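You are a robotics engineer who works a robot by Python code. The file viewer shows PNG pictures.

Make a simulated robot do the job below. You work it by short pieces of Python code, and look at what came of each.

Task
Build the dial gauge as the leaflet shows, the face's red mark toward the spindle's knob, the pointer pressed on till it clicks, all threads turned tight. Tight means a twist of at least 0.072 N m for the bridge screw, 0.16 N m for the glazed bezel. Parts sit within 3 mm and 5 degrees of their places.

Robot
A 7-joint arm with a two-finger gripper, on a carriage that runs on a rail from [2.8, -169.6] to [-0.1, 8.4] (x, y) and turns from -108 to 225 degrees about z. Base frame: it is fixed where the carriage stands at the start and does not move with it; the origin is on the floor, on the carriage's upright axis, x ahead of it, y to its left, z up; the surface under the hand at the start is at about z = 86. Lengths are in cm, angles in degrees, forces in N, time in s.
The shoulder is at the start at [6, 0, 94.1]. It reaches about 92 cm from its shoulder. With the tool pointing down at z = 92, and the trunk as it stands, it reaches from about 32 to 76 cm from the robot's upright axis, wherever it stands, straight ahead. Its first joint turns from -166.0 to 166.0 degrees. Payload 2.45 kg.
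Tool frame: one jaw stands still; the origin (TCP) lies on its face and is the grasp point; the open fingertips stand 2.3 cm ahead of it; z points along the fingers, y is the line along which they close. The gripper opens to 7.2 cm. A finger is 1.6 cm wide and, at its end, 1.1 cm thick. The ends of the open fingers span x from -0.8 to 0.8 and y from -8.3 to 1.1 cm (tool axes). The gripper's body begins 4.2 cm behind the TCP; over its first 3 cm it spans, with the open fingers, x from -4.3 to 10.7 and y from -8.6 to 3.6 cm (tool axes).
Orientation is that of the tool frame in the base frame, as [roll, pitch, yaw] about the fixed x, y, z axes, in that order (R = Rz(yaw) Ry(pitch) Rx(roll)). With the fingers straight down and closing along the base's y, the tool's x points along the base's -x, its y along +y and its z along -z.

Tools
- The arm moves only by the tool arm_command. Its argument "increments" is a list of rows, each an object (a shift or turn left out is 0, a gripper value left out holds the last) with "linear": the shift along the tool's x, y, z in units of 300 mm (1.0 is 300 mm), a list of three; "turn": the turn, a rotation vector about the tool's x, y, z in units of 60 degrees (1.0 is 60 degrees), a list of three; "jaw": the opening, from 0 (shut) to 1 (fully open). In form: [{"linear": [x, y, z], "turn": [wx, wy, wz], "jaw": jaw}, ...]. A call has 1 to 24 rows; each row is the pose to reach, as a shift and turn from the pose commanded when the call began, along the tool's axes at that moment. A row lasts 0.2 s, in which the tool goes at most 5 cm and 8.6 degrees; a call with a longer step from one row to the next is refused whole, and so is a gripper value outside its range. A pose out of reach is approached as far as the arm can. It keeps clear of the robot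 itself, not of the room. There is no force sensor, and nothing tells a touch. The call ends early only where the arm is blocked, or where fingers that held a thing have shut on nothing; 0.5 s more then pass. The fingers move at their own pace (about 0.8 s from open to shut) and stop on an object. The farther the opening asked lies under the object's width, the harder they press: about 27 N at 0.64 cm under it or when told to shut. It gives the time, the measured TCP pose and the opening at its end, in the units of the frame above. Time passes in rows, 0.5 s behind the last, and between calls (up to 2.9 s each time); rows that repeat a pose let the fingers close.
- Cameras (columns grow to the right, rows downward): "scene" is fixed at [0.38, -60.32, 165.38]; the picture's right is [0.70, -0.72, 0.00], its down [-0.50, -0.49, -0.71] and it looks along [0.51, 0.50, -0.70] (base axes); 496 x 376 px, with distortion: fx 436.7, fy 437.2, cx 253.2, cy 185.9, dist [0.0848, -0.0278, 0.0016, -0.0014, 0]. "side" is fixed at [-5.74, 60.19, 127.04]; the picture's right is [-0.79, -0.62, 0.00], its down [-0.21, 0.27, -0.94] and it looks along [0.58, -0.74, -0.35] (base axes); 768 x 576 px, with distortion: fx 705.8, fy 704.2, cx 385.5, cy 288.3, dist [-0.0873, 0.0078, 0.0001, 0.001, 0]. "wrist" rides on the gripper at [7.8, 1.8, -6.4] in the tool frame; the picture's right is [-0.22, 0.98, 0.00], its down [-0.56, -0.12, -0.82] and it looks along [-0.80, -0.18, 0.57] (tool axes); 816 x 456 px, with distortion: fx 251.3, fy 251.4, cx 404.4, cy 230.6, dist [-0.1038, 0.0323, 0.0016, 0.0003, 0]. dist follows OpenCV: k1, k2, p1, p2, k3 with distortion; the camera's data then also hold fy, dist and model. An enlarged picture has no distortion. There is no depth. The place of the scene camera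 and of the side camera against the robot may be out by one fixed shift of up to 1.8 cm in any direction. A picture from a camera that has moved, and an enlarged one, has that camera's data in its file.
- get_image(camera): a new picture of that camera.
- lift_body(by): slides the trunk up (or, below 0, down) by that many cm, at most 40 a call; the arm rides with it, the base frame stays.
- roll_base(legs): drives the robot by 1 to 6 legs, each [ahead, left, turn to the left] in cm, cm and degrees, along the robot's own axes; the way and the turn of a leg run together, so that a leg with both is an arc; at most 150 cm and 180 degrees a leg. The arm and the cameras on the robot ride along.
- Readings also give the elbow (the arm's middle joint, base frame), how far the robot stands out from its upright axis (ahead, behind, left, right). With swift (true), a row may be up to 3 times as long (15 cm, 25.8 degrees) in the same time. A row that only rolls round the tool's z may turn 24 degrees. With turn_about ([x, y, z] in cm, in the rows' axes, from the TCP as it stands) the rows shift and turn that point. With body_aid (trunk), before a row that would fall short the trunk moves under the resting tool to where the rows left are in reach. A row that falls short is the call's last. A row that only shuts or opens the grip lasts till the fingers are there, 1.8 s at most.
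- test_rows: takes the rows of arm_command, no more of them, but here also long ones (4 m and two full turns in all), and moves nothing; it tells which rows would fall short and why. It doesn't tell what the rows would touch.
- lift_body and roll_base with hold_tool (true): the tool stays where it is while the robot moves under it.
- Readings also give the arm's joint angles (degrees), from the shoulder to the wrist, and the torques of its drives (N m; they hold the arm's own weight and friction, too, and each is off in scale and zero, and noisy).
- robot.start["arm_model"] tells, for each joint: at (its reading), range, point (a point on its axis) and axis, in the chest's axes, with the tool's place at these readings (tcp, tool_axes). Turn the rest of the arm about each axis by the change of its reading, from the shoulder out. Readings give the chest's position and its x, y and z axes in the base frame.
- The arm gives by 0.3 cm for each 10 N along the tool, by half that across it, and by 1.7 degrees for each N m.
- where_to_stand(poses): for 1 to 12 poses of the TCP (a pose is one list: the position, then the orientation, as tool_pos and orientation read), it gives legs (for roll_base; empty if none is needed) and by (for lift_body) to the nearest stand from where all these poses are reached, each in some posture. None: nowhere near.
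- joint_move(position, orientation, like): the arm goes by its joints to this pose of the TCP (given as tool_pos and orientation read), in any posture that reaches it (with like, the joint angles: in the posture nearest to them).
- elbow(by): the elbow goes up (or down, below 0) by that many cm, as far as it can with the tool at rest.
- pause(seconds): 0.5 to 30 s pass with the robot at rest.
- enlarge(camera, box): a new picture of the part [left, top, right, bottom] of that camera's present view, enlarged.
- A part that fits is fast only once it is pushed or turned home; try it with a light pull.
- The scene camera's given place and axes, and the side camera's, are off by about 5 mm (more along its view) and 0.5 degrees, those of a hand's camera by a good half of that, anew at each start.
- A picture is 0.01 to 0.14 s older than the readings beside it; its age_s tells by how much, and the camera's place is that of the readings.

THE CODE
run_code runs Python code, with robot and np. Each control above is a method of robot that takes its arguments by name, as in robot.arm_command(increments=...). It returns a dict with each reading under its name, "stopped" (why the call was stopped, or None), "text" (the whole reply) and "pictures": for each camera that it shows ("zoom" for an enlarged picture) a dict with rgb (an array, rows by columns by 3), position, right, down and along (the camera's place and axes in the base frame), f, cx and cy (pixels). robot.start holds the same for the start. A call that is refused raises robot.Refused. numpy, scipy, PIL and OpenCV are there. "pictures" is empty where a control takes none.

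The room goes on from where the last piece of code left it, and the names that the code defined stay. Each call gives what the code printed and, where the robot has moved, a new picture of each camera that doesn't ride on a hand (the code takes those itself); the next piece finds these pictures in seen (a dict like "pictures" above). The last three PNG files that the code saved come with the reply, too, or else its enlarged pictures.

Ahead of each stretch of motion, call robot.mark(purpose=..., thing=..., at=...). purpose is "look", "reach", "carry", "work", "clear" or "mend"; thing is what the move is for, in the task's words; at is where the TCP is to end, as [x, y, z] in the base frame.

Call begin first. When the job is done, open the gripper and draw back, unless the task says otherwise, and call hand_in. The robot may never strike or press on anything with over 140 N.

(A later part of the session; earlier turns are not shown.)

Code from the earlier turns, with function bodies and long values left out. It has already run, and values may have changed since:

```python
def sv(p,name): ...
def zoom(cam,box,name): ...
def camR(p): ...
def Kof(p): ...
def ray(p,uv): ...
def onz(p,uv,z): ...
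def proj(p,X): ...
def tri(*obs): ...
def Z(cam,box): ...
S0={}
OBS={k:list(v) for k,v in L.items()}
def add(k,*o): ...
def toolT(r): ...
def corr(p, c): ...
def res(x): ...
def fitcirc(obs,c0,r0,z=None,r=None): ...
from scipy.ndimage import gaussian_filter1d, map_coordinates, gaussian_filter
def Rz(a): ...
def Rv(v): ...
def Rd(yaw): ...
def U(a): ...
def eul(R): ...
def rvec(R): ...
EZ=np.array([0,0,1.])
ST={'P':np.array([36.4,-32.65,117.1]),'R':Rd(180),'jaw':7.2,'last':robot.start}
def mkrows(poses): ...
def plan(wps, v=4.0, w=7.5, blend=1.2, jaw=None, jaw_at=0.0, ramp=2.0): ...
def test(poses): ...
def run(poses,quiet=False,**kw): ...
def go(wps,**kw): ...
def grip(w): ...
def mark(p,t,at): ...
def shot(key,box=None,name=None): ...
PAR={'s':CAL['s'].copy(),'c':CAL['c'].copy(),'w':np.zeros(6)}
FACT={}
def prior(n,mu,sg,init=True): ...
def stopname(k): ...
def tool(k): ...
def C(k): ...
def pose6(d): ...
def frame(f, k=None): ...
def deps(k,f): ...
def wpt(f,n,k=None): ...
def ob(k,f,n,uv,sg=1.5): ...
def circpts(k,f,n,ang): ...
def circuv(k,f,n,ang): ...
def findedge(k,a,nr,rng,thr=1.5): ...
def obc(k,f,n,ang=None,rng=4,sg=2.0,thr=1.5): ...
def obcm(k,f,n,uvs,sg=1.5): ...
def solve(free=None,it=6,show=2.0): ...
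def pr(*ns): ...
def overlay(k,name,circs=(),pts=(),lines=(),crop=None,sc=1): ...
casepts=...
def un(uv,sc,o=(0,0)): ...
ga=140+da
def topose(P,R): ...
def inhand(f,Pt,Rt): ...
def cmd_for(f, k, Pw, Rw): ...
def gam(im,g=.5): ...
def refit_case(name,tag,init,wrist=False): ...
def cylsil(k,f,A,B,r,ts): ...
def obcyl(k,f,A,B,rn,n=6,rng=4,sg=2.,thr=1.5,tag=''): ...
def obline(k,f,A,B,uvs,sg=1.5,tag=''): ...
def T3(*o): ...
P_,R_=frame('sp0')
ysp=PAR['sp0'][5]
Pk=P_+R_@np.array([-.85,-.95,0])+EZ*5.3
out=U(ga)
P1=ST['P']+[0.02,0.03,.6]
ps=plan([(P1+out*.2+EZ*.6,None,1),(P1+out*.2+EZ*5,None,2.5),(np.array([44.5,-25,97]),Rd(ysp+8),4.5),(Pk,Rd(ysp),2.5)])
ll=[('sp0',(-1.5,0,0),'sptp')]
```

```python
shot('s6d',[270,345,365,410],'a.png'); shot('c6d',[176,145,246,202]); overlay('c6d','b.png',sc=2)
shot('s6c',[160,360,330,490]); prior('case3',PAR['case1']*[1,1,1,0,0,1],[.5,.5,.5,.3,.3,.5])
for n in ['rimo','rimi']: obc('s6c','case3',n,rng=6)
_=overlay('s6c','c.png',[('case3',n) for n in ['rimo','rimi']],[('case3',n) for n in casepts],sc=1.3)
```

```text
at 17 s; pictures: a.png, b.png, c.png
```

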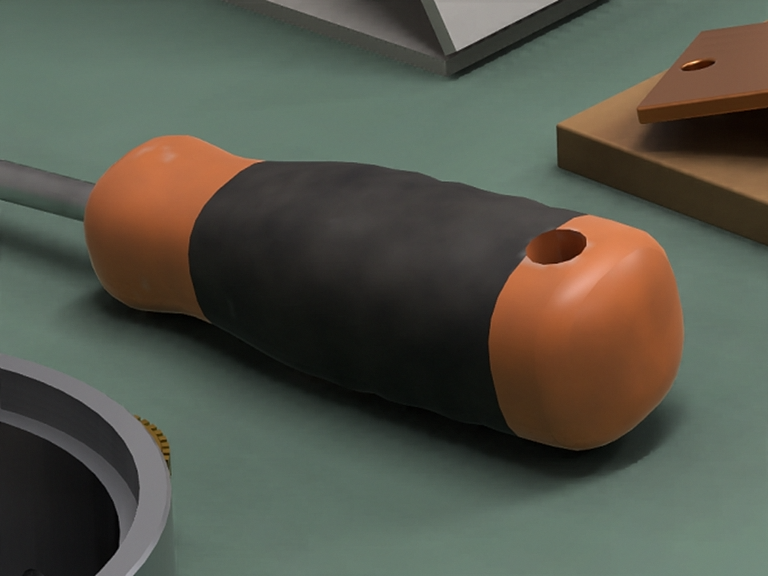

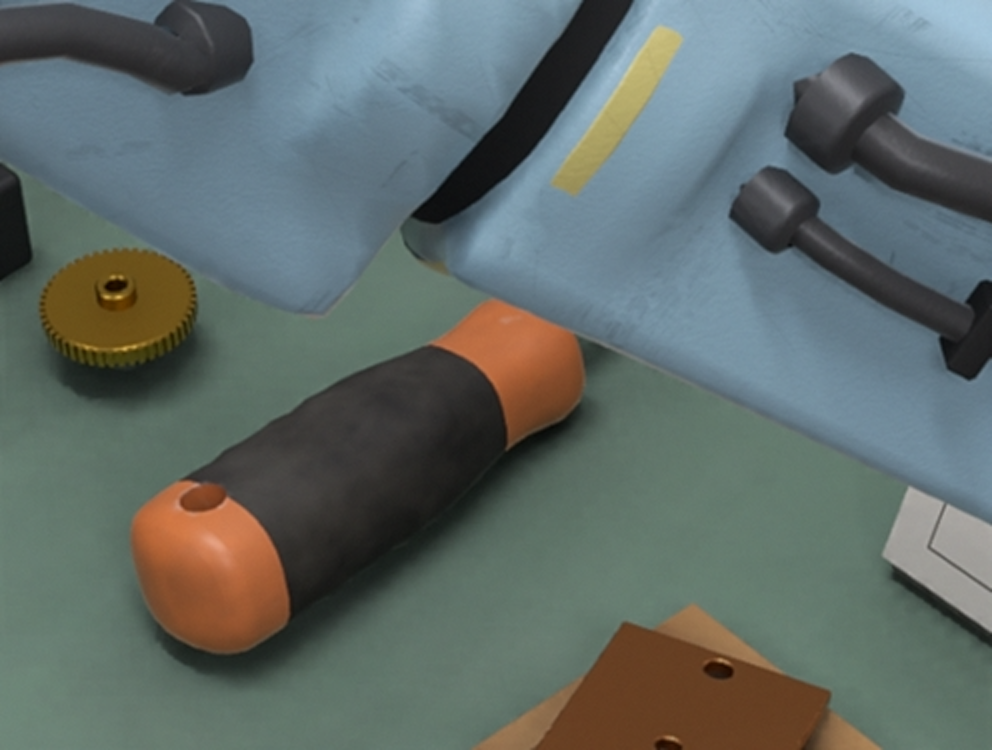

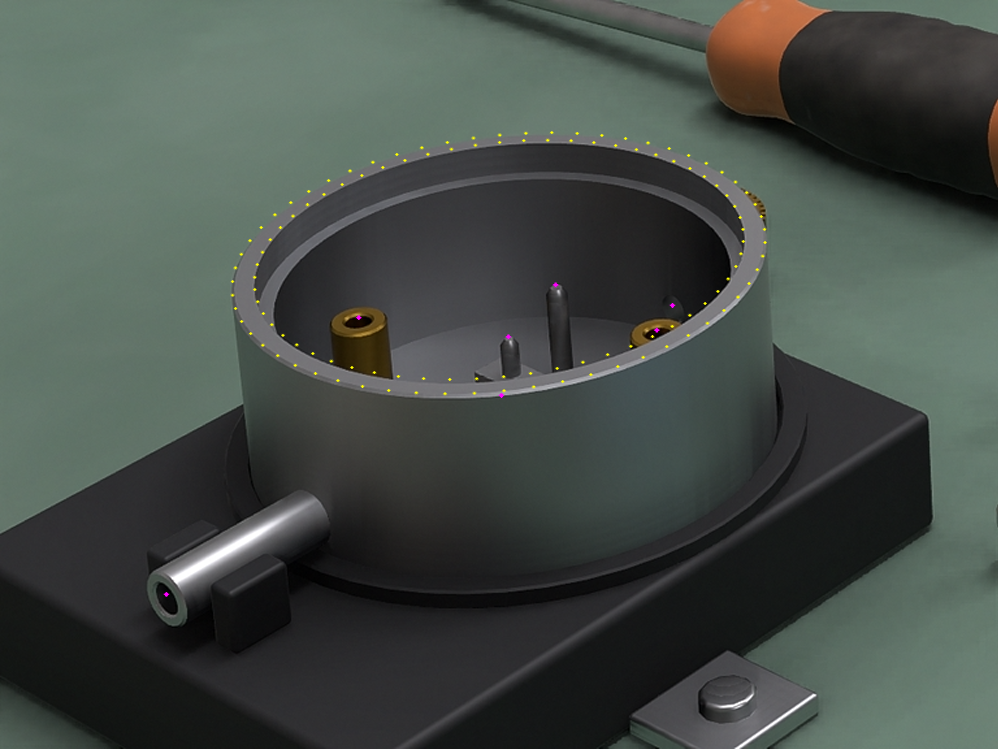

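```python
for n,uv in {'postR':(657,333),'postL':(359,321),'ctrpin':(510,339),'pinfar':(557,287),'stem':(166,599)}.items(): ob('s6c','case3',n,un(uv,1.3))
FACT['case3z']=(['case3','nest'],lambda:(PAR['case3'][:3]-PAR['nest'][:3]-[0.02,0.03,.08])/[.03,.03,.02],False)
solve(['case3']); pr('case3','nest')
for k in list(FACT):
    if k[0]=='pt' and k[3]=='drvtip': FACT.pop(k)
# screwdriver frame: origin at the tip, z toward the handle
tip=PAR['drvtip'].copy(); d=np.array([44.6,4.5,87.5])-tip; d/=np.linalg.norm(d)
x=EZ-d*d[2]; x/=np.linalg.norm(x); Rdr=np.c_[x,np.cross(d,x),d]
prior('drv0',topose(tip,Rdr),[1,1,1,5,5,20]); prior('dtip',(0,0,0),[.002]*3); prior('dhole',(1.5,0,19.2),[.5,.002,1]); prior('rdr',[.33],[.1])
prior('dr1',(0,0,12,1.25),[.002,.002,1,.5]); prior('dr2',(0,0,18.7,1.55),[.002,.002,1,.5])
for k,uv in OBS['drvtip']: ob(k,'drv0','dtip',uv)
ob('s6d','drv0','dhole',(556,246),2);ob('c6d','drv0','dhole',un((204,497),2));ob('w_case','drv0','dhole',(522,73),2);ob('w3','drv0','dhole',(238,390),2)
obcm('s6d','drv0','dr1',[(189,260),(215,191),(203,316)],3);obcm('c6d','drv0','dr1',un([(470,360),(507,430)],2),2)
obcm('s6d','drv0','dr2',[(489,335),(503,418),(510,277)],3);obcm('c6d','drv0','dr2',un([(262,522),(290,600)],2),2)
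fr=['drv0','dhole','dr1','dr2','rdr']; solve(fr)
for _ in range(2):
    for k in ['s_drv','c_nest','w_case']: obcyl(k,'drv0',(0,0,2),(0,0,9),'rdr',8,4)
    solve(fr)
pr(*fr); Pd,Rdr=frame('drv0'); print(Pd,Rdr)
def handlemask(k):
    im=np.asarray(S0[k]['rgb']).astype(float); r,g,b=im[...,0],im[...,1],im[...,2]
    return ((r>1.5*g)&(r>40))|((g<r*1.08+2)&(r<105)&(np.abs(r-b)<14))
prof=[]
for z in np.arange(9.5,21.5,.25):
    rs=[]
    for k in ['s6d','c_nest','w_case']:
        m=handlemask(k); best=0
        for r in np.arange(.1,2,.03):
            uv=proj(C(k),circpts(k,'drv0',(0,0,z,r),np.arange(0,360,10.)))
            if map_coordinates(m.astype(float),uv[:,::-1].T,order=1).mean()>.92: best=r
        rs.append(best)
    prof.append((z,min(rs))); print(z,np.round(rs,2),Pd+Rdr[:,2]*z)
print('spindle line at y=4.5',wpt('case3',(-15.6,0,.83)),'boss',wpt('case3','boss'))
_=overlay('s6d','a.png',[('drv0',(0,0,z,r)) for z,r in prof[::2]],lines=[('case3',(-5,0,.83),(-20,0,.83))])
```

```text
case3 [43.133 20.067 88.396 -0.151 -0.092 91.001] +- [0.019 0.017 0.013 0.113 0.111 0.284]
nest [43.111 20.018 88.322 -0.022  0.032 91.035] +- [0.048 0.047 0.061 0.085 0.09  0.152]
drv0 [ 63.564   5.354  86.477   5.201 -86.559  13.72 ] +- [0.053 0.028 0.029 0.277 0.248 2.077]
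dhole [ 1.538  0.    19.153] +- [0.069 0.002 0.062]
dr1 [-0.     0.    12.779  1.328] +- [0.002 0.002 0.129 0.107]
dr2 [-0.     0.    18.82   1.621] +- [0.002 0.002 0.137 0.124]
rdr [0.307] +- [0.011]
[63.564  5.354 86.477] [[ 0.046 -0.069 -0.997]
 [ 0.182  0.982 -0.06 ]
 [ 0.982 -0.178  0.057]]
9.5 [0.   0.   0.16] [54.097  4.786 87.021]
9.75 [0.31 0.   0.  ] [53.848  4.771 87.035]
10.0 [0.61 0.37 0.43] [53.598  4.756 87.05 ]
10.25 [0.76 0.7  0.79] [53.349  4.741 87.064]
10.5 [0.94 1.   1.06] [53.1    4.726 87.078]
10.75 [1.   1.18 1.24] [52.851  4.711 87.093]
11.0 [1.   1.24 1.3 ] [52.602  4.696 87.107]
11.25 [0.94 1.21 1.3 ] [52.353  4.681 87.121]
11.5 [0.91 1.12 1.24] [52.104  4.666 87.136]
11.75 [0.94 1.12 1.21] [51.854  4.651 87.15 ]
12.0 [0.91 1.12 1.21] [51.605  4.636 87.164]
12.25 [1.   1.06 1.18] [51.356  4.621 87.179]
12.5 [1.09 1.09 1.18] [51.107  4.606 87.193]
12.75 [1.18 0.97 1.21] [50.858  4.591 87.207]
13.0 [1.27 1.27 1.33] [50.609  4.576 87.222]
13.25 [1.33 1.36 1.36] [50.36   4.561 87.236]
13.5 [1.36 1.42 1.39] [50.11   4.546 87.25 ]
13.75 [1.48 1.45 1.42] [49.861  4.531 87.265]
14.0 [1.51 1.51 1.51] [49.612  4.516 87.279]
14.25 [1.6  1.54 1.51] [49.363  4.501 87.293]
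14.5 [1.63 1.57 1.57] [49.114  4.486 87.308]
14.75 [1.66 1.6  1.6 ] [48.865  4.471 87.322]
15.0 [1.66 1.63 1.6 ] [48.616  4.456 87.336]
15.25 [1.42 1.63 1.63] [48.366  4.441 87.351]
15.5 [1.36 1.66 1.63] [48.117  4.426 87.365]
15.75 [1.39 1.63 1.63] [47.868  4.411 87.379]
16.0 [1.33 1.63 1.63] [47.619  4.396 87.394]
16.25 [1.63 1.63 1.63] [47.37   4.381 87.408]
16.5 [1.33 1.66 1.63] [47.121  4.366 87.422]
16.75 [1.27 1.66 1.66] [46.872  4.351 87.436]
17.0 [1.42 1.48 1.66] [46.622  4.336 87.451]
17.25 [1.45 1.6  1.63] [46.373  4.322 87.465]
17.5 [1.45 1.63 1.66] [46.124  4.307 87.479]
17.75 [1.39 1.63 1.66] [45.875  4.292 87.494]
18.0 [1.24 1.6  1.63] [45.626  4.277 87.508]
18.25 [0.88 1.33 1.63] [45.377  4.262 87.522]
18.5 [1.12 0.88 1.66] [45.128  4.247 87.537]
18.75 [1.15 1.36 1.42] [44.879  4.232 87.551]
19.0 [1.21 1.57 1.63] [44.629  4.217 87.565]
19.25 [1.3  1.54 1.63] [44.38   4.202 87.58 ]
19.5 [1.36 1.54 1.63] [44.131  4.187 87.594]
19.75 [1.45 1.42 1.51] [43.882  4.172 87.608]
20.0 [1.3  1.24 1.39] [43.633  4.157 87.623]
20.25 [1.09 0.85 0.88] [43.384  4.142 87.637]
20.5 [0.76 0.37 0.28] [43.135  4.127 87.651]
20.75 [0.43 0.   0.  ] [42.885  4.112 87.666]
21.0 [0 0 0] [42.636  4.097 87.68 ]
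21.25 [0 0 0] [42.387  4.082 87.694]
spindle line at y=4.5 [43.405  4.472 89.267] boss [43.224 14.815 89.235]
at 17 s; pictures: a.png
```

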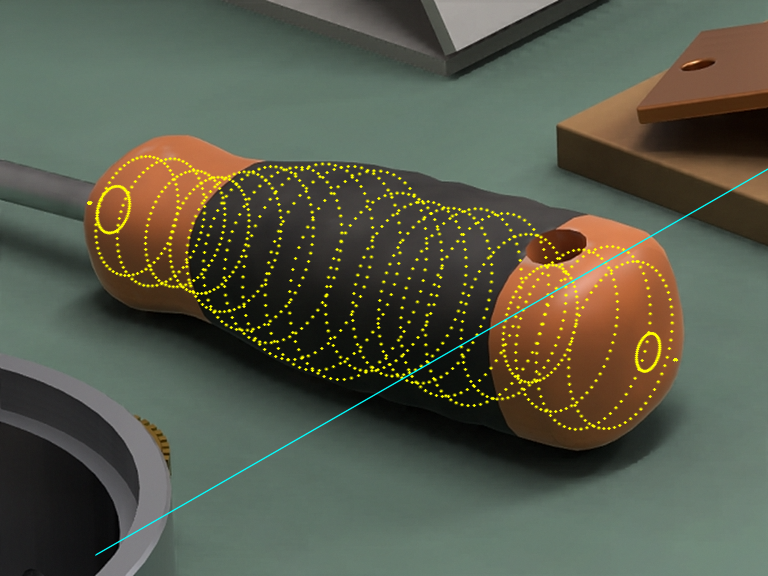

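```python
mark('work','screwdriver',[44.6,4.2,89.3])
P_,R_=frame('sp0'); ysp=PAR['sp0'][5]
ps=plan([([41.3,2.5,93.3],None,4.8),([41.3,4.0,89.3],None,2.0),([44.6,4.2,89.3],None,.9)],ramp=1.2)
print(test(ps)); run(ps)
dv=PAR[stopname('w6')][:3]
Pk=P_+R_@np.array([-.87,-.64,0])+EZ*1.75-dv
mark('reach','spindle',Pk)
yv=Rd(ysp)[:,1]
go([([43.9,4.15,90.0],None,1.2),([43.9,3.0,94.0],None,3),(Pk+yv*.3+EZ*3.5,Rd(ysp),4.8),(Pk+yv*.25+EZ*.8,None,1.4),(Pk,None,.6)],ramp=1.2)
shot('w7',[300,20,480,220],'a.png'); shot('s7',[445,270,535,335],'b.png')
```

```text
every row is in reach
cmd [44.6  4.2 89.3] err [0.06 0.11 0.03] [0.003 0.1   0.099] w 1.86 q [-5.7, 18.7, 0.7, 124.8, -11.4, 42.6, 87.0] tq [-1.93, -17.78, 2.64, -9.82, -0.1, -0.09, 0.37] n 15
cmd [ 44.336 -34.849  89.988] err [ 0.034 -0.011  0.012] [0.003 0.1   0.149] w 1.86 q [36.5, 32.4, -8.2, 98.6, -9.7, 57.8, 28.8] tq [-1.06, -24.93, 1.15, -11.07, -0.11, -0.01, 0.34] n 15
at 24 s; pictures: scene, side, a.png, b.png
```

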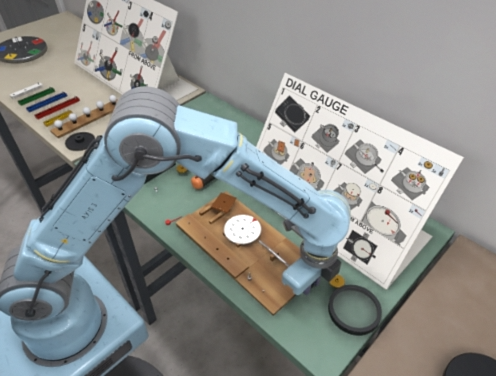

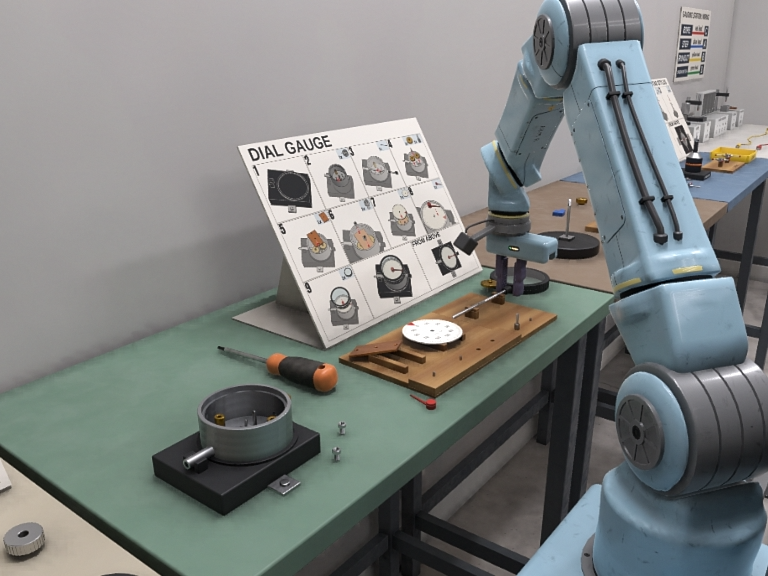

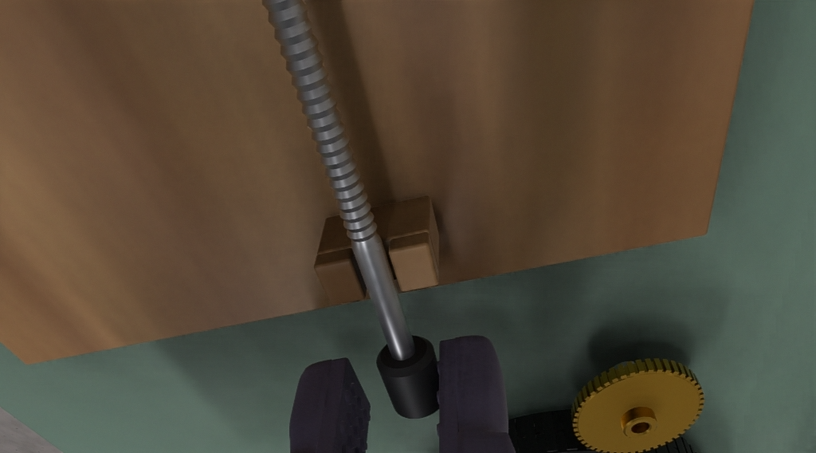

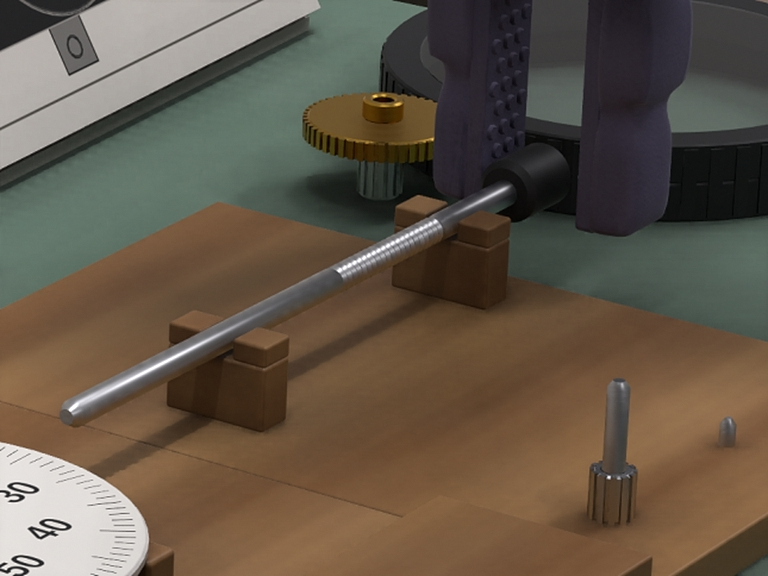

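```python
ob('w7','W','trayd',(708,235)); ob('w7','W','trayc',(23,364)); ob('w7','W','gear2',(640,426)); obcyl('w7','sp0',(.3,0,0),(2.2,0,0),'rsp',5,4); obcyl('w7','sp0',(-1.1,0,0),(-.3,0,0),'rkn',3,4)
solve(show=3); pr(stopname('w7'),'sp0','case3')
prior('Hsp',inhand('sp0',*tool('w7'))+[0,.04,0,0,0,0],[.05,.03,.05,.1,2,1]); pr('Hsp')
grip(0)
Pc_,Rc_=frame('case3'); Rc_=Rz(PAR['case3'][5]); boss=wpt('case3','boss'); ex=Rc_[:,0]; Ls=PAR['sptp'][0]
a=cmd_for('Hsp','w7',boss-ex*(Ls+1.3),Rc_)
mark('carry','spindle',a[0]+ex*(Ls+1.3))
go([(ST['P']+EZ*1.0,None,.8),(ST['P']+EZ*3.2,None,2),(a[0]+EZ*2-ex*1.2,a[1],3.5),(a[0],a[1],1.2)],ramp=1.5)
shot('w8',[300,0,480,200]); shot('s8',[275,350,405,447]); shot('c8',[140,140,220,200])
ll=[('Hsp',(0,0,0),'sptp')];pp=[('case3','boss')];cc=[('case3','rimo')]
overlay('w8','a.png',cc,pp,ll); overlay('s8','b.png',cc,pp,ll,sc=1.3); _=overlay('c8','c.png',cc,pp,ll,sc=2)
```

```text
T10 [ 0.004 -0.084  0.017 -0.025  0.027  0.059] +- [0.046 0.049 0.048 0.148 0.136 0.127]
sp0 [ 43.745 -33.907  88.209  -0.034   0.001  88.391] +- [0.048 0.064 0.054 0.129 0.3   0.141]
case3 [43.145 20.076 88.414 -0.12  -0.085 91.007] +- [0.052 0.048 0.06  0.126 0.136 0.303]
Hsp [ 1.011 -0.58   1.794 -0.026  0.008 -0.119] +- None
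cmd [ 44.336 -34.849  89.988] err [ 0.024 -0.011  0.012] [0.003 0.1   0.149] w 1.08 q [36.5, 32.4, -8.2, 98.6, -9.7, 57.8, 28.8] tq [-1.3, -25.09, 0.88, -11.18, -0.16, -0.04, 0.3] n 1
cmd [44.104 -1.503 91.027] err [ 0.136  0.063 -0.047] [-0.038  0.301  0.033] w 1.08 q [1.4, 16.2, -0.8, 125.0, -11.5, 45.3, 74.6] tq [-1.79, -18.18, 1.77, -10.19, -0.14, 0.0, 0.21] n 15
at 28 s; pictures: scene, side, a.png, b.png, c.png
```

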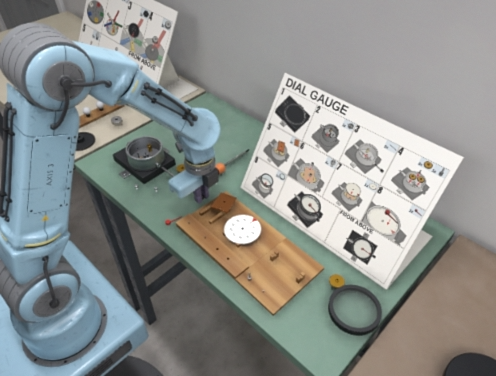

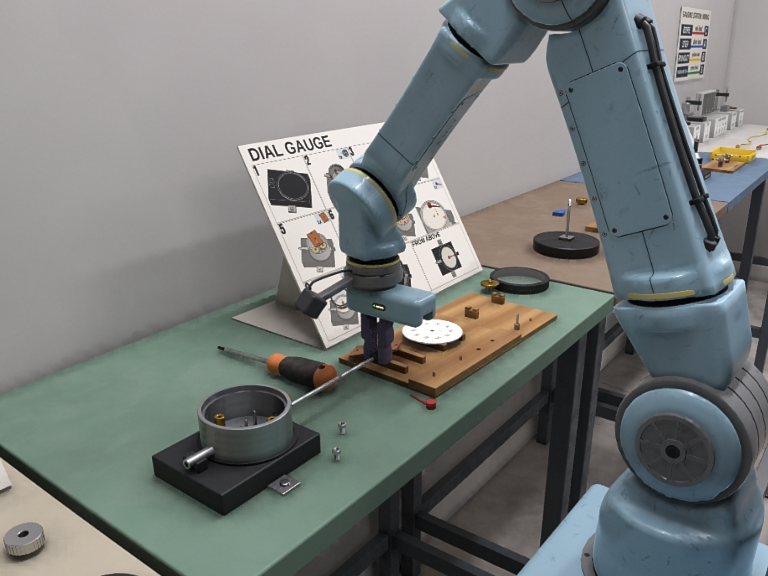

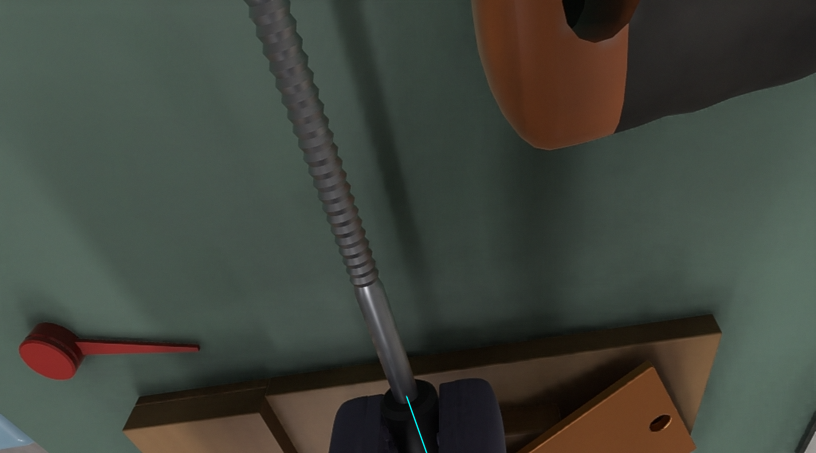

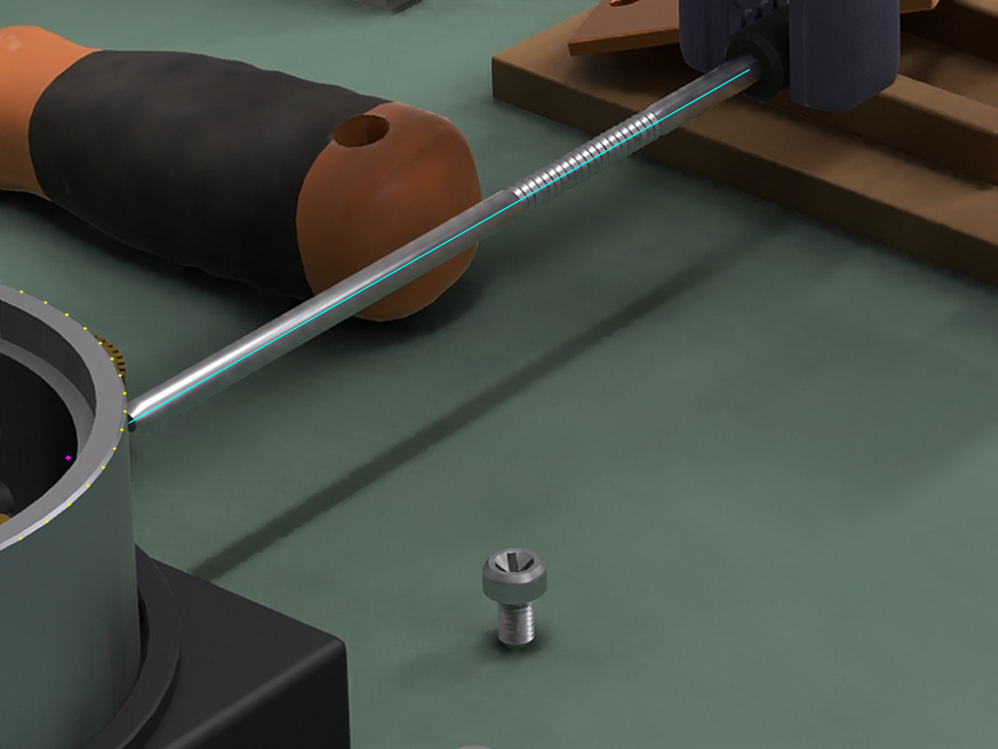

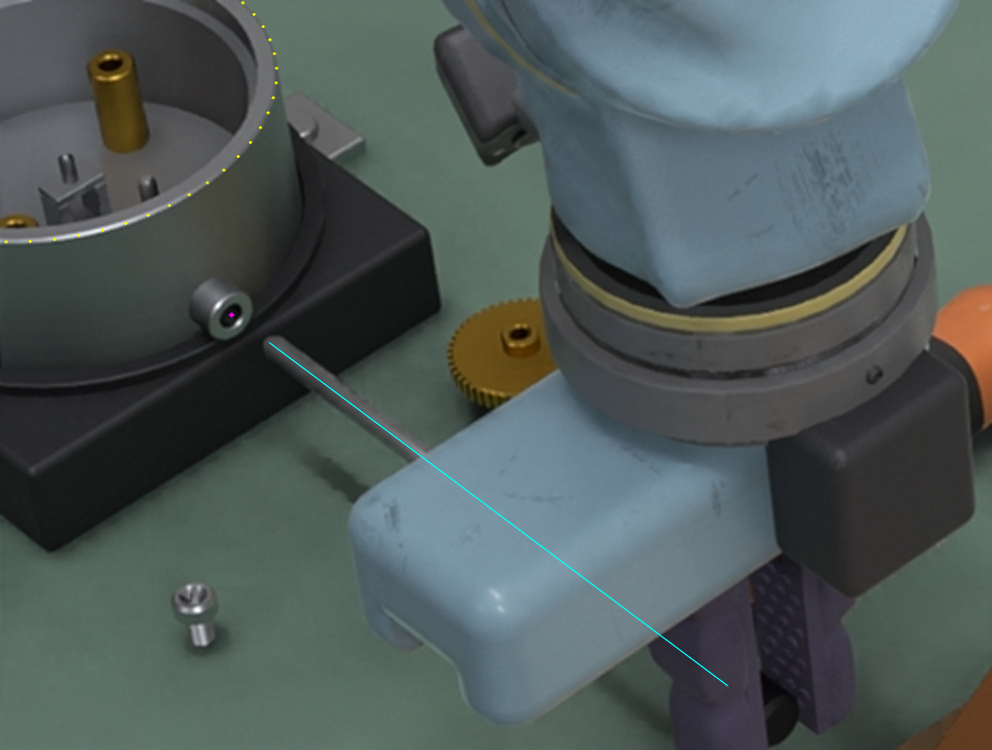

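```python
prior('Hsp',PAR['Hsp'],[.05,.05,.05,.1,2,1])
ob('c8','case3','boss',un((230,315),2)); ob('c8','case3','postL',un((111,64),2)); ob('c8','case3','ctrpin',un((67,156),2)); ob('c8','case3','pinfar',un((148,179),2))
for n in ['rimo','rimi']: obc('c8','case3',n,rng=3)
ob('c8','Hsp','sptp',un((269,343),2)); ob('s8','Hsp','sptp',un((129,420),1.3),2); ob('w8','Hsp','kn0',(405,396),2)
ob('s8','W','screw2',un((514,562),1.3)); ob('c8','W','screw2',un((193,594),2)); ob('w8','W','ptr',(47,361)); ob('w8','W','ptrtip',(200,349)); ob('w8','W','brF',(660,423)); ob('w8','W','br2',(654,369),2)
for _ in range(2):
    obcyl('s8','Hsp',(6.5,0,0),(13.5,0,0),'rsp',10,4); obcyl('c8','Hsp',(10,0,0),(13.5,0,0),'rsp',6,3); obcyl('w8','Hsp',(.3,0,0),(2.2,0,0),'rsp',5,6)
    solve(show=3)
pr('Hsp',stopname('w8'),'case3','boss')
Rc_=Rz(PAR['case3'][5]); boss=wpt('case3','boss'); ex=Rc_[:,0]; Ls=PAR['sptp'][0]
print('tip vs boss',Rc_.T@(wpt('Hsp','sptp','w8')-boss),'knob',Rc_.T@(wpt('Hsp','kn0','w8')-boss))
a=cmd_for('Hsp','w8',boss-ex*(Ls+.5),Rc_); b=cmd_for('Hsp','w8',boss-ex*(Ls-1.0),Rc_); c=cmd_for('Hsp','w8',boss-ex*(Ls-4.0),Rc_)
mark('work','spindle',a[0]+ex*(Ls+.5))
go([(a[0],a[1],.5),(b[0],b[1],.35)],ramp=1)
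shot('s9',[275,350,405,447]); shot('c9',[130,135,210,195])
overlay('s9','b.png',cc,pp,ll,sc=1.3); _=overlay('c9','c.png',cc,pp,sc=2)
```

```text
Hsp [ 1.01  -0.589  1.79  -0.026  0.064 -0.172] +- [0.037 0.027 0.039 0.1   0.305 0.27 ]
T12 [-0.011  0.004  0.016  0.003  0.022  0.   ] +- [0.043 0.045 0.044 0.147 0.14  0.135]
case3 [43.142 20.077 88.407 -0.101 -0.107 90.981] +- [0.044 0.041 0.054 0.12  0.133 0.279]
boss [-5.248  0.     0.823] +- [0.057 0.005 0.028]
tip vs boss [-1.239 -0.013  0.008] knob [-15.332   0.008   0.015]
cmd [44.076  0.736 91.011] err [ 0.084 -0.106 -0.121] [ 0.033  0.296 -0.052] w 1.08 q [-1.3, 16.3, -0.3, 125.1, -11.4, 45.1, 78.0] tq [-0.65, -17.18, 2.87, -10.44, -0.07, 0.04, 0.18] n 7
at 30 s; pictures: scene, side, b.png, c.png
```

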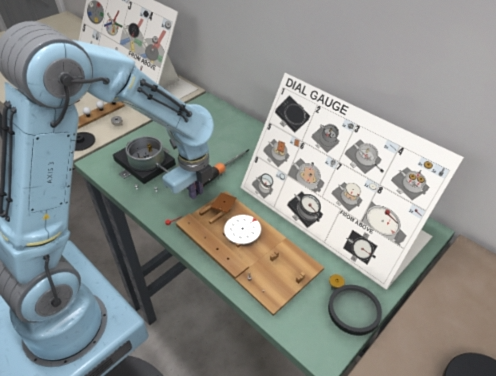

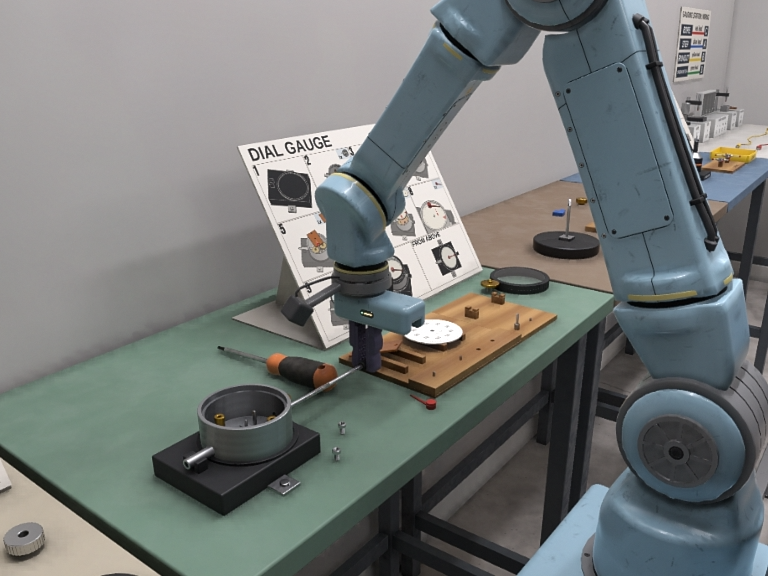

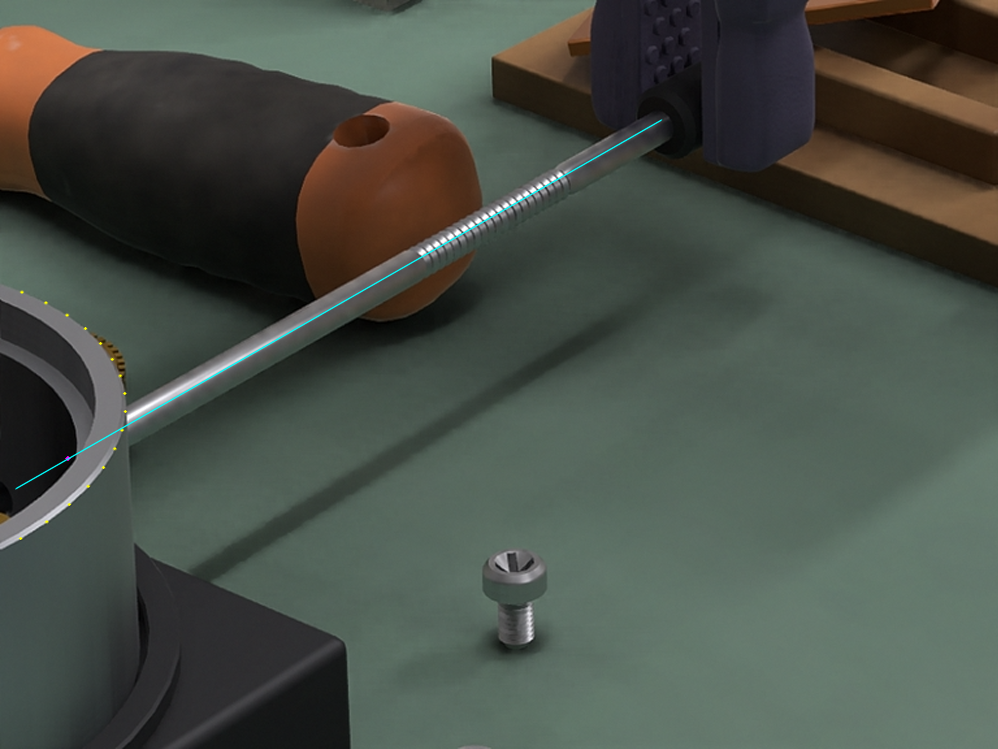

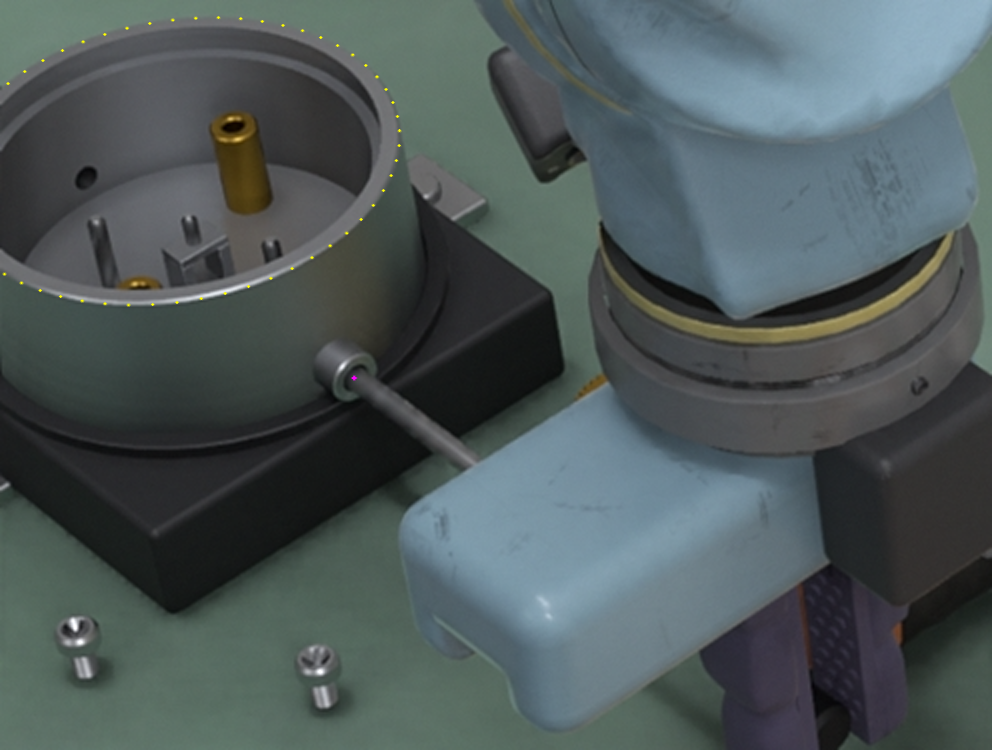

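```python
c=cmd_for('Hsp','w8',boss-ex*(Ls-8.8),Rc_)
go([(c[0],c[1],.9)],ramp=1.5)
shot('w10',[280,0,500,200]); shot('s10',[185,370,345,480]); shot('c10',[120,130,200,190])
pp=[('case3',n) for n in casepts]+[('Hsp','sptp')]
overlay('w10','a.png',cc,pp[:-1]); overlay('s10','b.png',cc,pp,ll,sc=1.3); _=overlay('c10','c.png',cc,pp,sc=2)
```

```text
cmd [43.942  8.535 91.011] err [ 0.198  0.145 -0.001] [-0.067  0.294 -0.052] w 1.08 q [-11.7, 17.0, 1.4, 123.6, -12.6, 46.1, 90.4] tq [-0.56, -18.19, 2.47, -9.74, -0.03, -0.01, 0.19] n 11
at 32 s; pictures: scene, side, a.png, b.png, c.png
```

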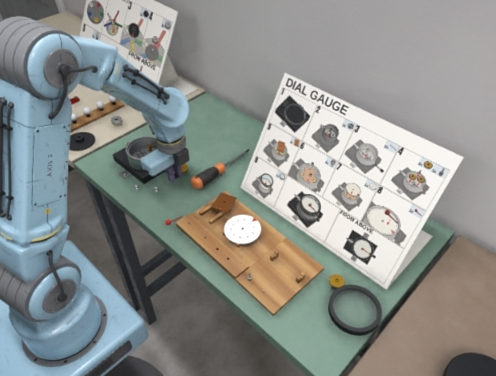

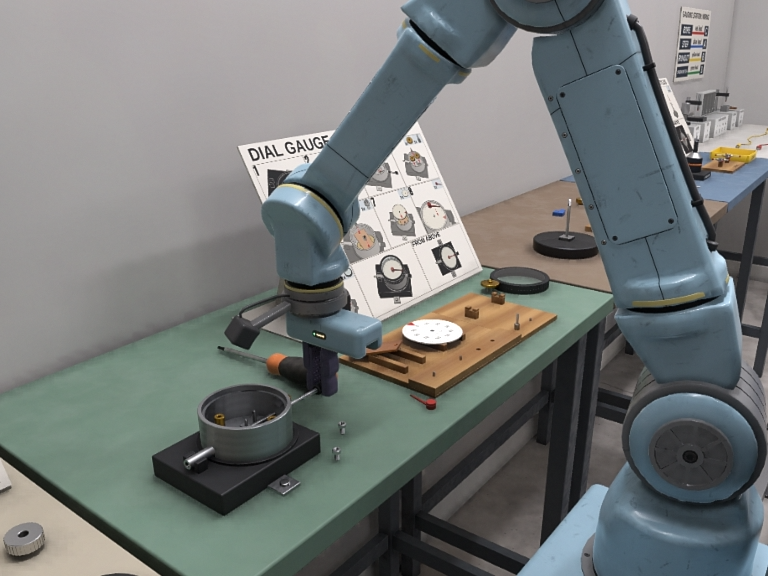

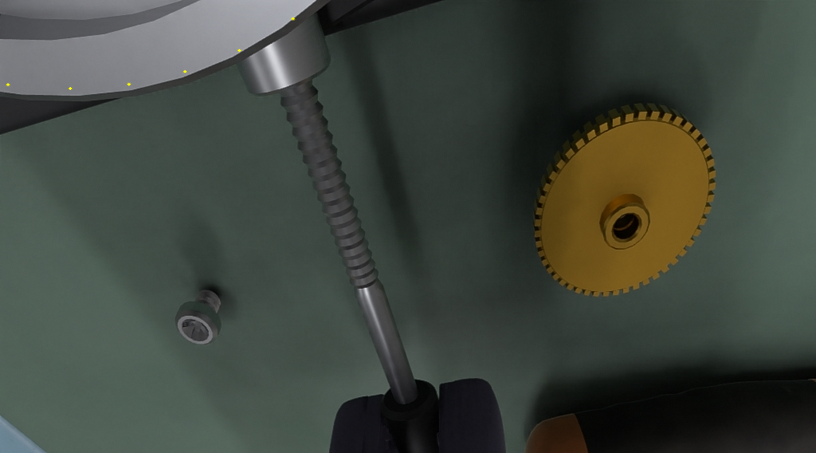

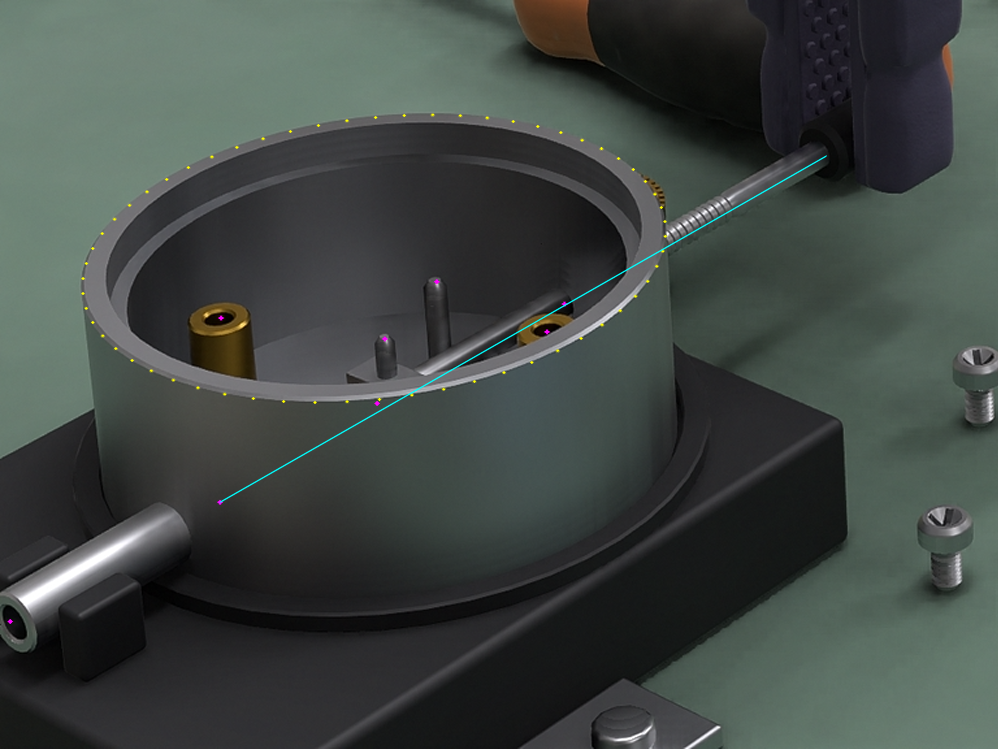

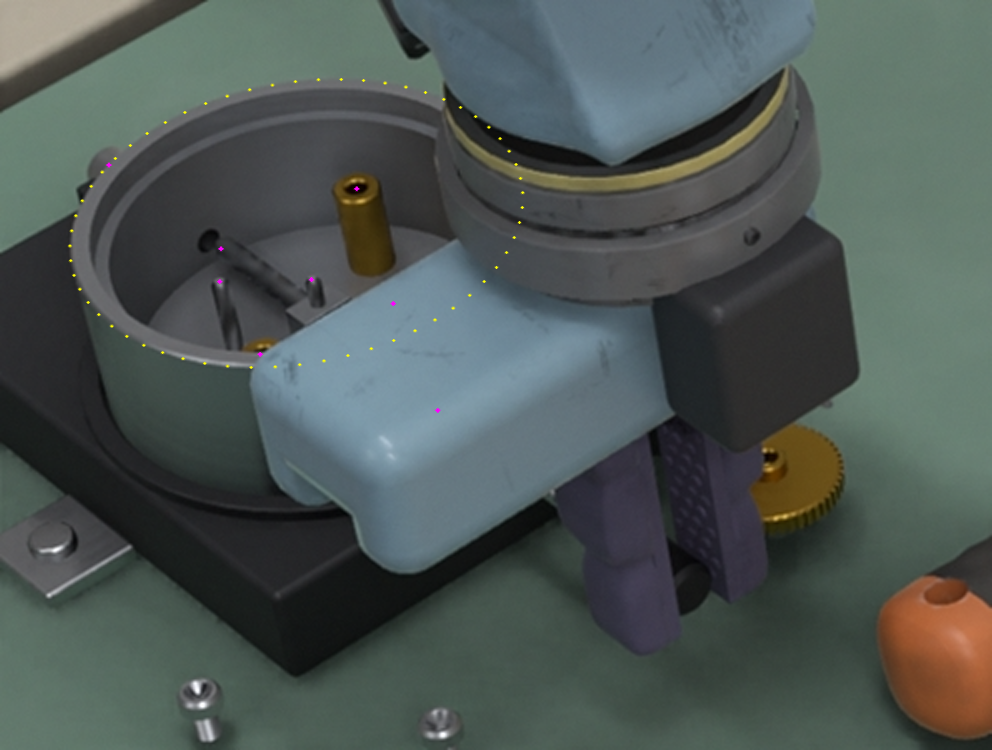

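```python
ob('w10','W','gear1',(625,225)); ob('w10','W','screw2',(197,330)); obc('w10','case3','rimo',np.arange(140,200,4),rng=12,sg=4)
shot('w10g',[420,45,560,140])
c1=cmd_for('Hsp','w8',boss-ex*(Ls-9.7),Rc_); c2=cmd_for('Hsp','w8',boss-ex*0.35,Rc_)
go([(c1[0],c1[1],.35),(c2[0],c2[1],.7)],ramp=1.2)
shot('w11',[220,0,540,230]); shot('s11',[160,370,320,490])
pp=[('case3',n) for n in casepts]+[('Hsp','kn0'),('case3','boss')]; cc=[('case3','rimo'),('case3','rimi')]
overlay('w11','a.png',cc,pp,sc=1.4); _=overlay('s11','b.png',cc,pp,ll,sc=1.3)
```

```text
cmd [43.858 13.477 91.011] err [ 0.162 -0.037 -0.011] [-0.067  0.294 -0.052] w 1.08 q [-17.7, 18.4, 2.2, 121.3, -13.3, 47.2, 97.2] tq [-0.67, -18.68, 2.77, -10.31, -0.07, 0.04, 0.27] n 10
at 35 s; pictures: scene, side, a.png, b.png
```

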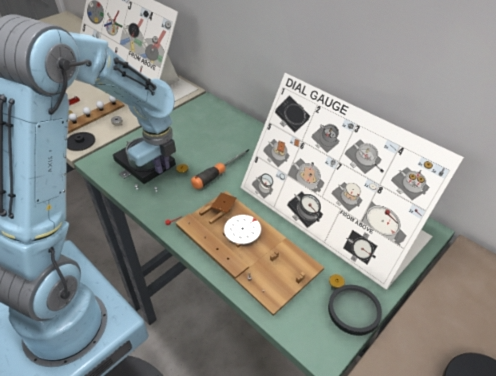

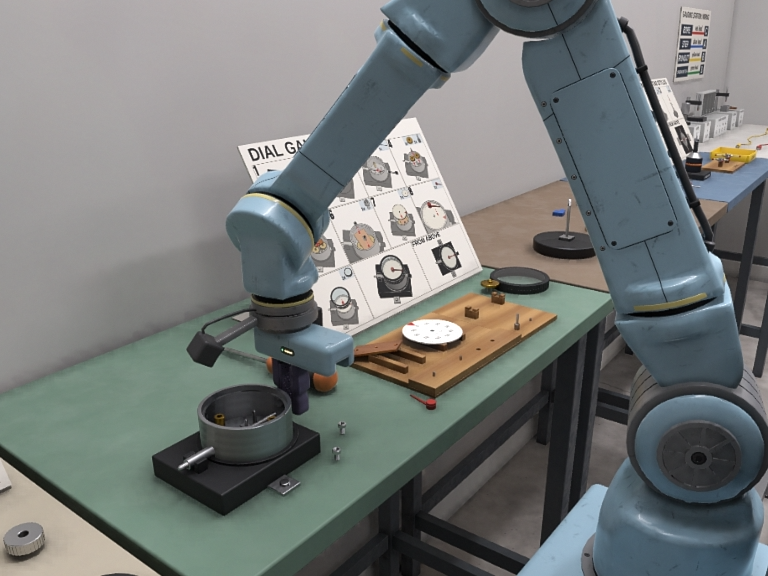

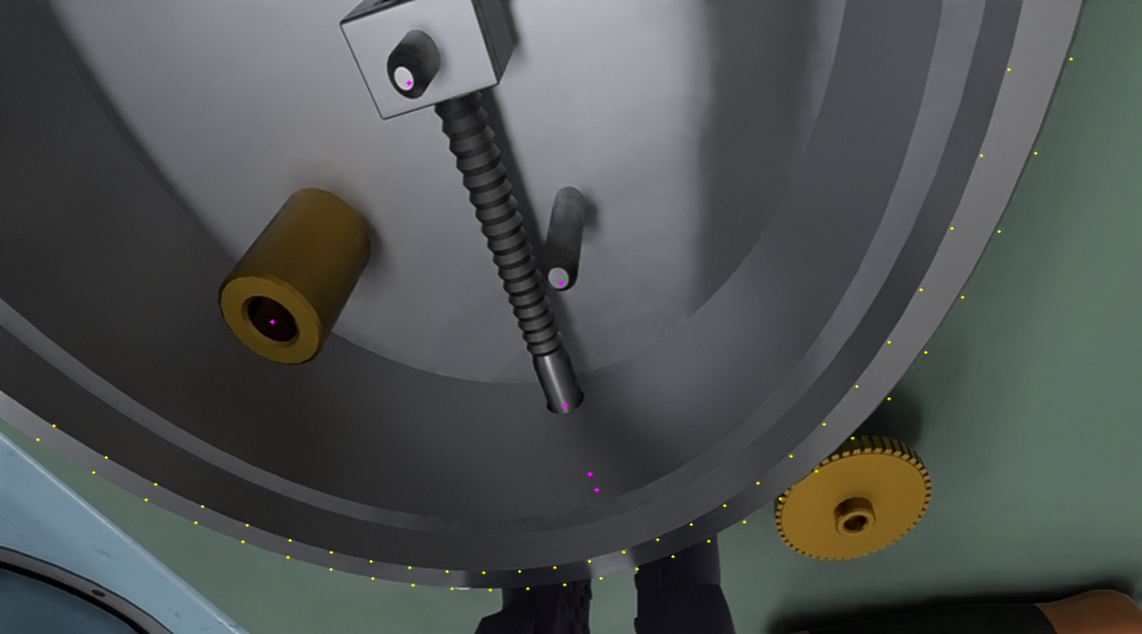

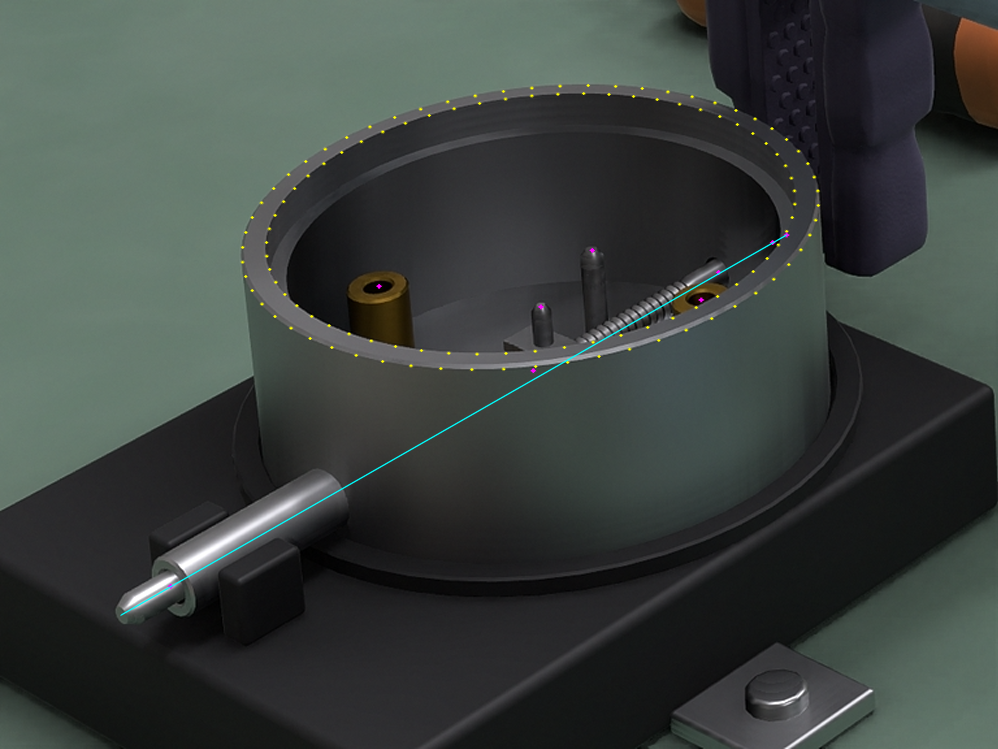

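```python
for n,uv in {'postR':(272,318),'ctrpin':(403,78),'pinfar':(558,278),'holein':(565,401)}.items(): ob('w11','case3',n,un(uv,1.4))
ob('w11','W','gear1',un((854,522),1.4))
for n in ['rimo','rimi']: obc('w11','case3',n,rng=5,sg=3)
c3=cmd_for('Hsp','w8',boss+ex*0.08,Rc_)
go([(c3[0],c3[1],.2)],ramp=1)
shot('s12',[160,370,320,490]); shot('w12',[380,110,580,230]); shot('c12',[125,135,205,195])
solve(show=3); pr('case3','w','gear1',stopname('w11'),stopname('w10'),*casepts)
overlay('s12','b.png',cc,pp+[('Hsp','sptp')],sc=1.3); overlay('c12','c.png',cc,pp,sc=2); _=overlay('w10g','a.png',pts=[('W','gear1')],sc=1.4)
```

```text
cmd [43.85  13.907 91.011] err [ 0.02  -0.137  0.079] [-0.167  0.292  0.047] w 1.08 q [-18.2, 18.6, 2.3, 120.9, -13.6, 47.5, 97.6] tq [-3.66, -18.25, 4.12, -13.18, 0.39, -0.49, 0.46] n 4
case3 [43.125 20.084 88.408 -0.086 -0.119 91.139] +- [0.036 0.035 0.05  0.117 0.127 0.252]
w [-0.106 -0.118  0.149  0.527  0.183 -0.109] +- [0.029 0.035 0.037 0.108 0.101 0.091]
gear1 [47.803 11.465 87.926] +- [0.039 0.043 0.057]
T15 [-0.016 -0.035  0.002 -0.012  0.002 -0.067] +- [0.037 0.036 0.034 0.138 0.141 0.131]
T14 [ 0.066  0.027  0.013  0.002 -0.008 -0.029] +- [0.04  0.036 0.049 0.142 0.144 0.134]
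stem [7.584 0.    0.846] +- [0.019 0.002 0.03 ]
postR [-1.42   2.279  2.31 ] +- [0.016 0.013 0.026]
postL [ 1.422 -2.281  2.308] +- [0.018 0.016 0.027]
ctrpin [0.    0.    2.058] +- [0.002 0.002 0.026]
pinfar [-1.806 -0.724  2.018] +- [0.017 0.015 0.027]
pinnear [1.377 1.324 2.019] +- [0.025 0.018 0.029]
holein [-3.942 -0.     0.845] +- [0.021 0.002 0.031]
at 36 s; pictures: scene, side, b.png, c.png, a.png
```

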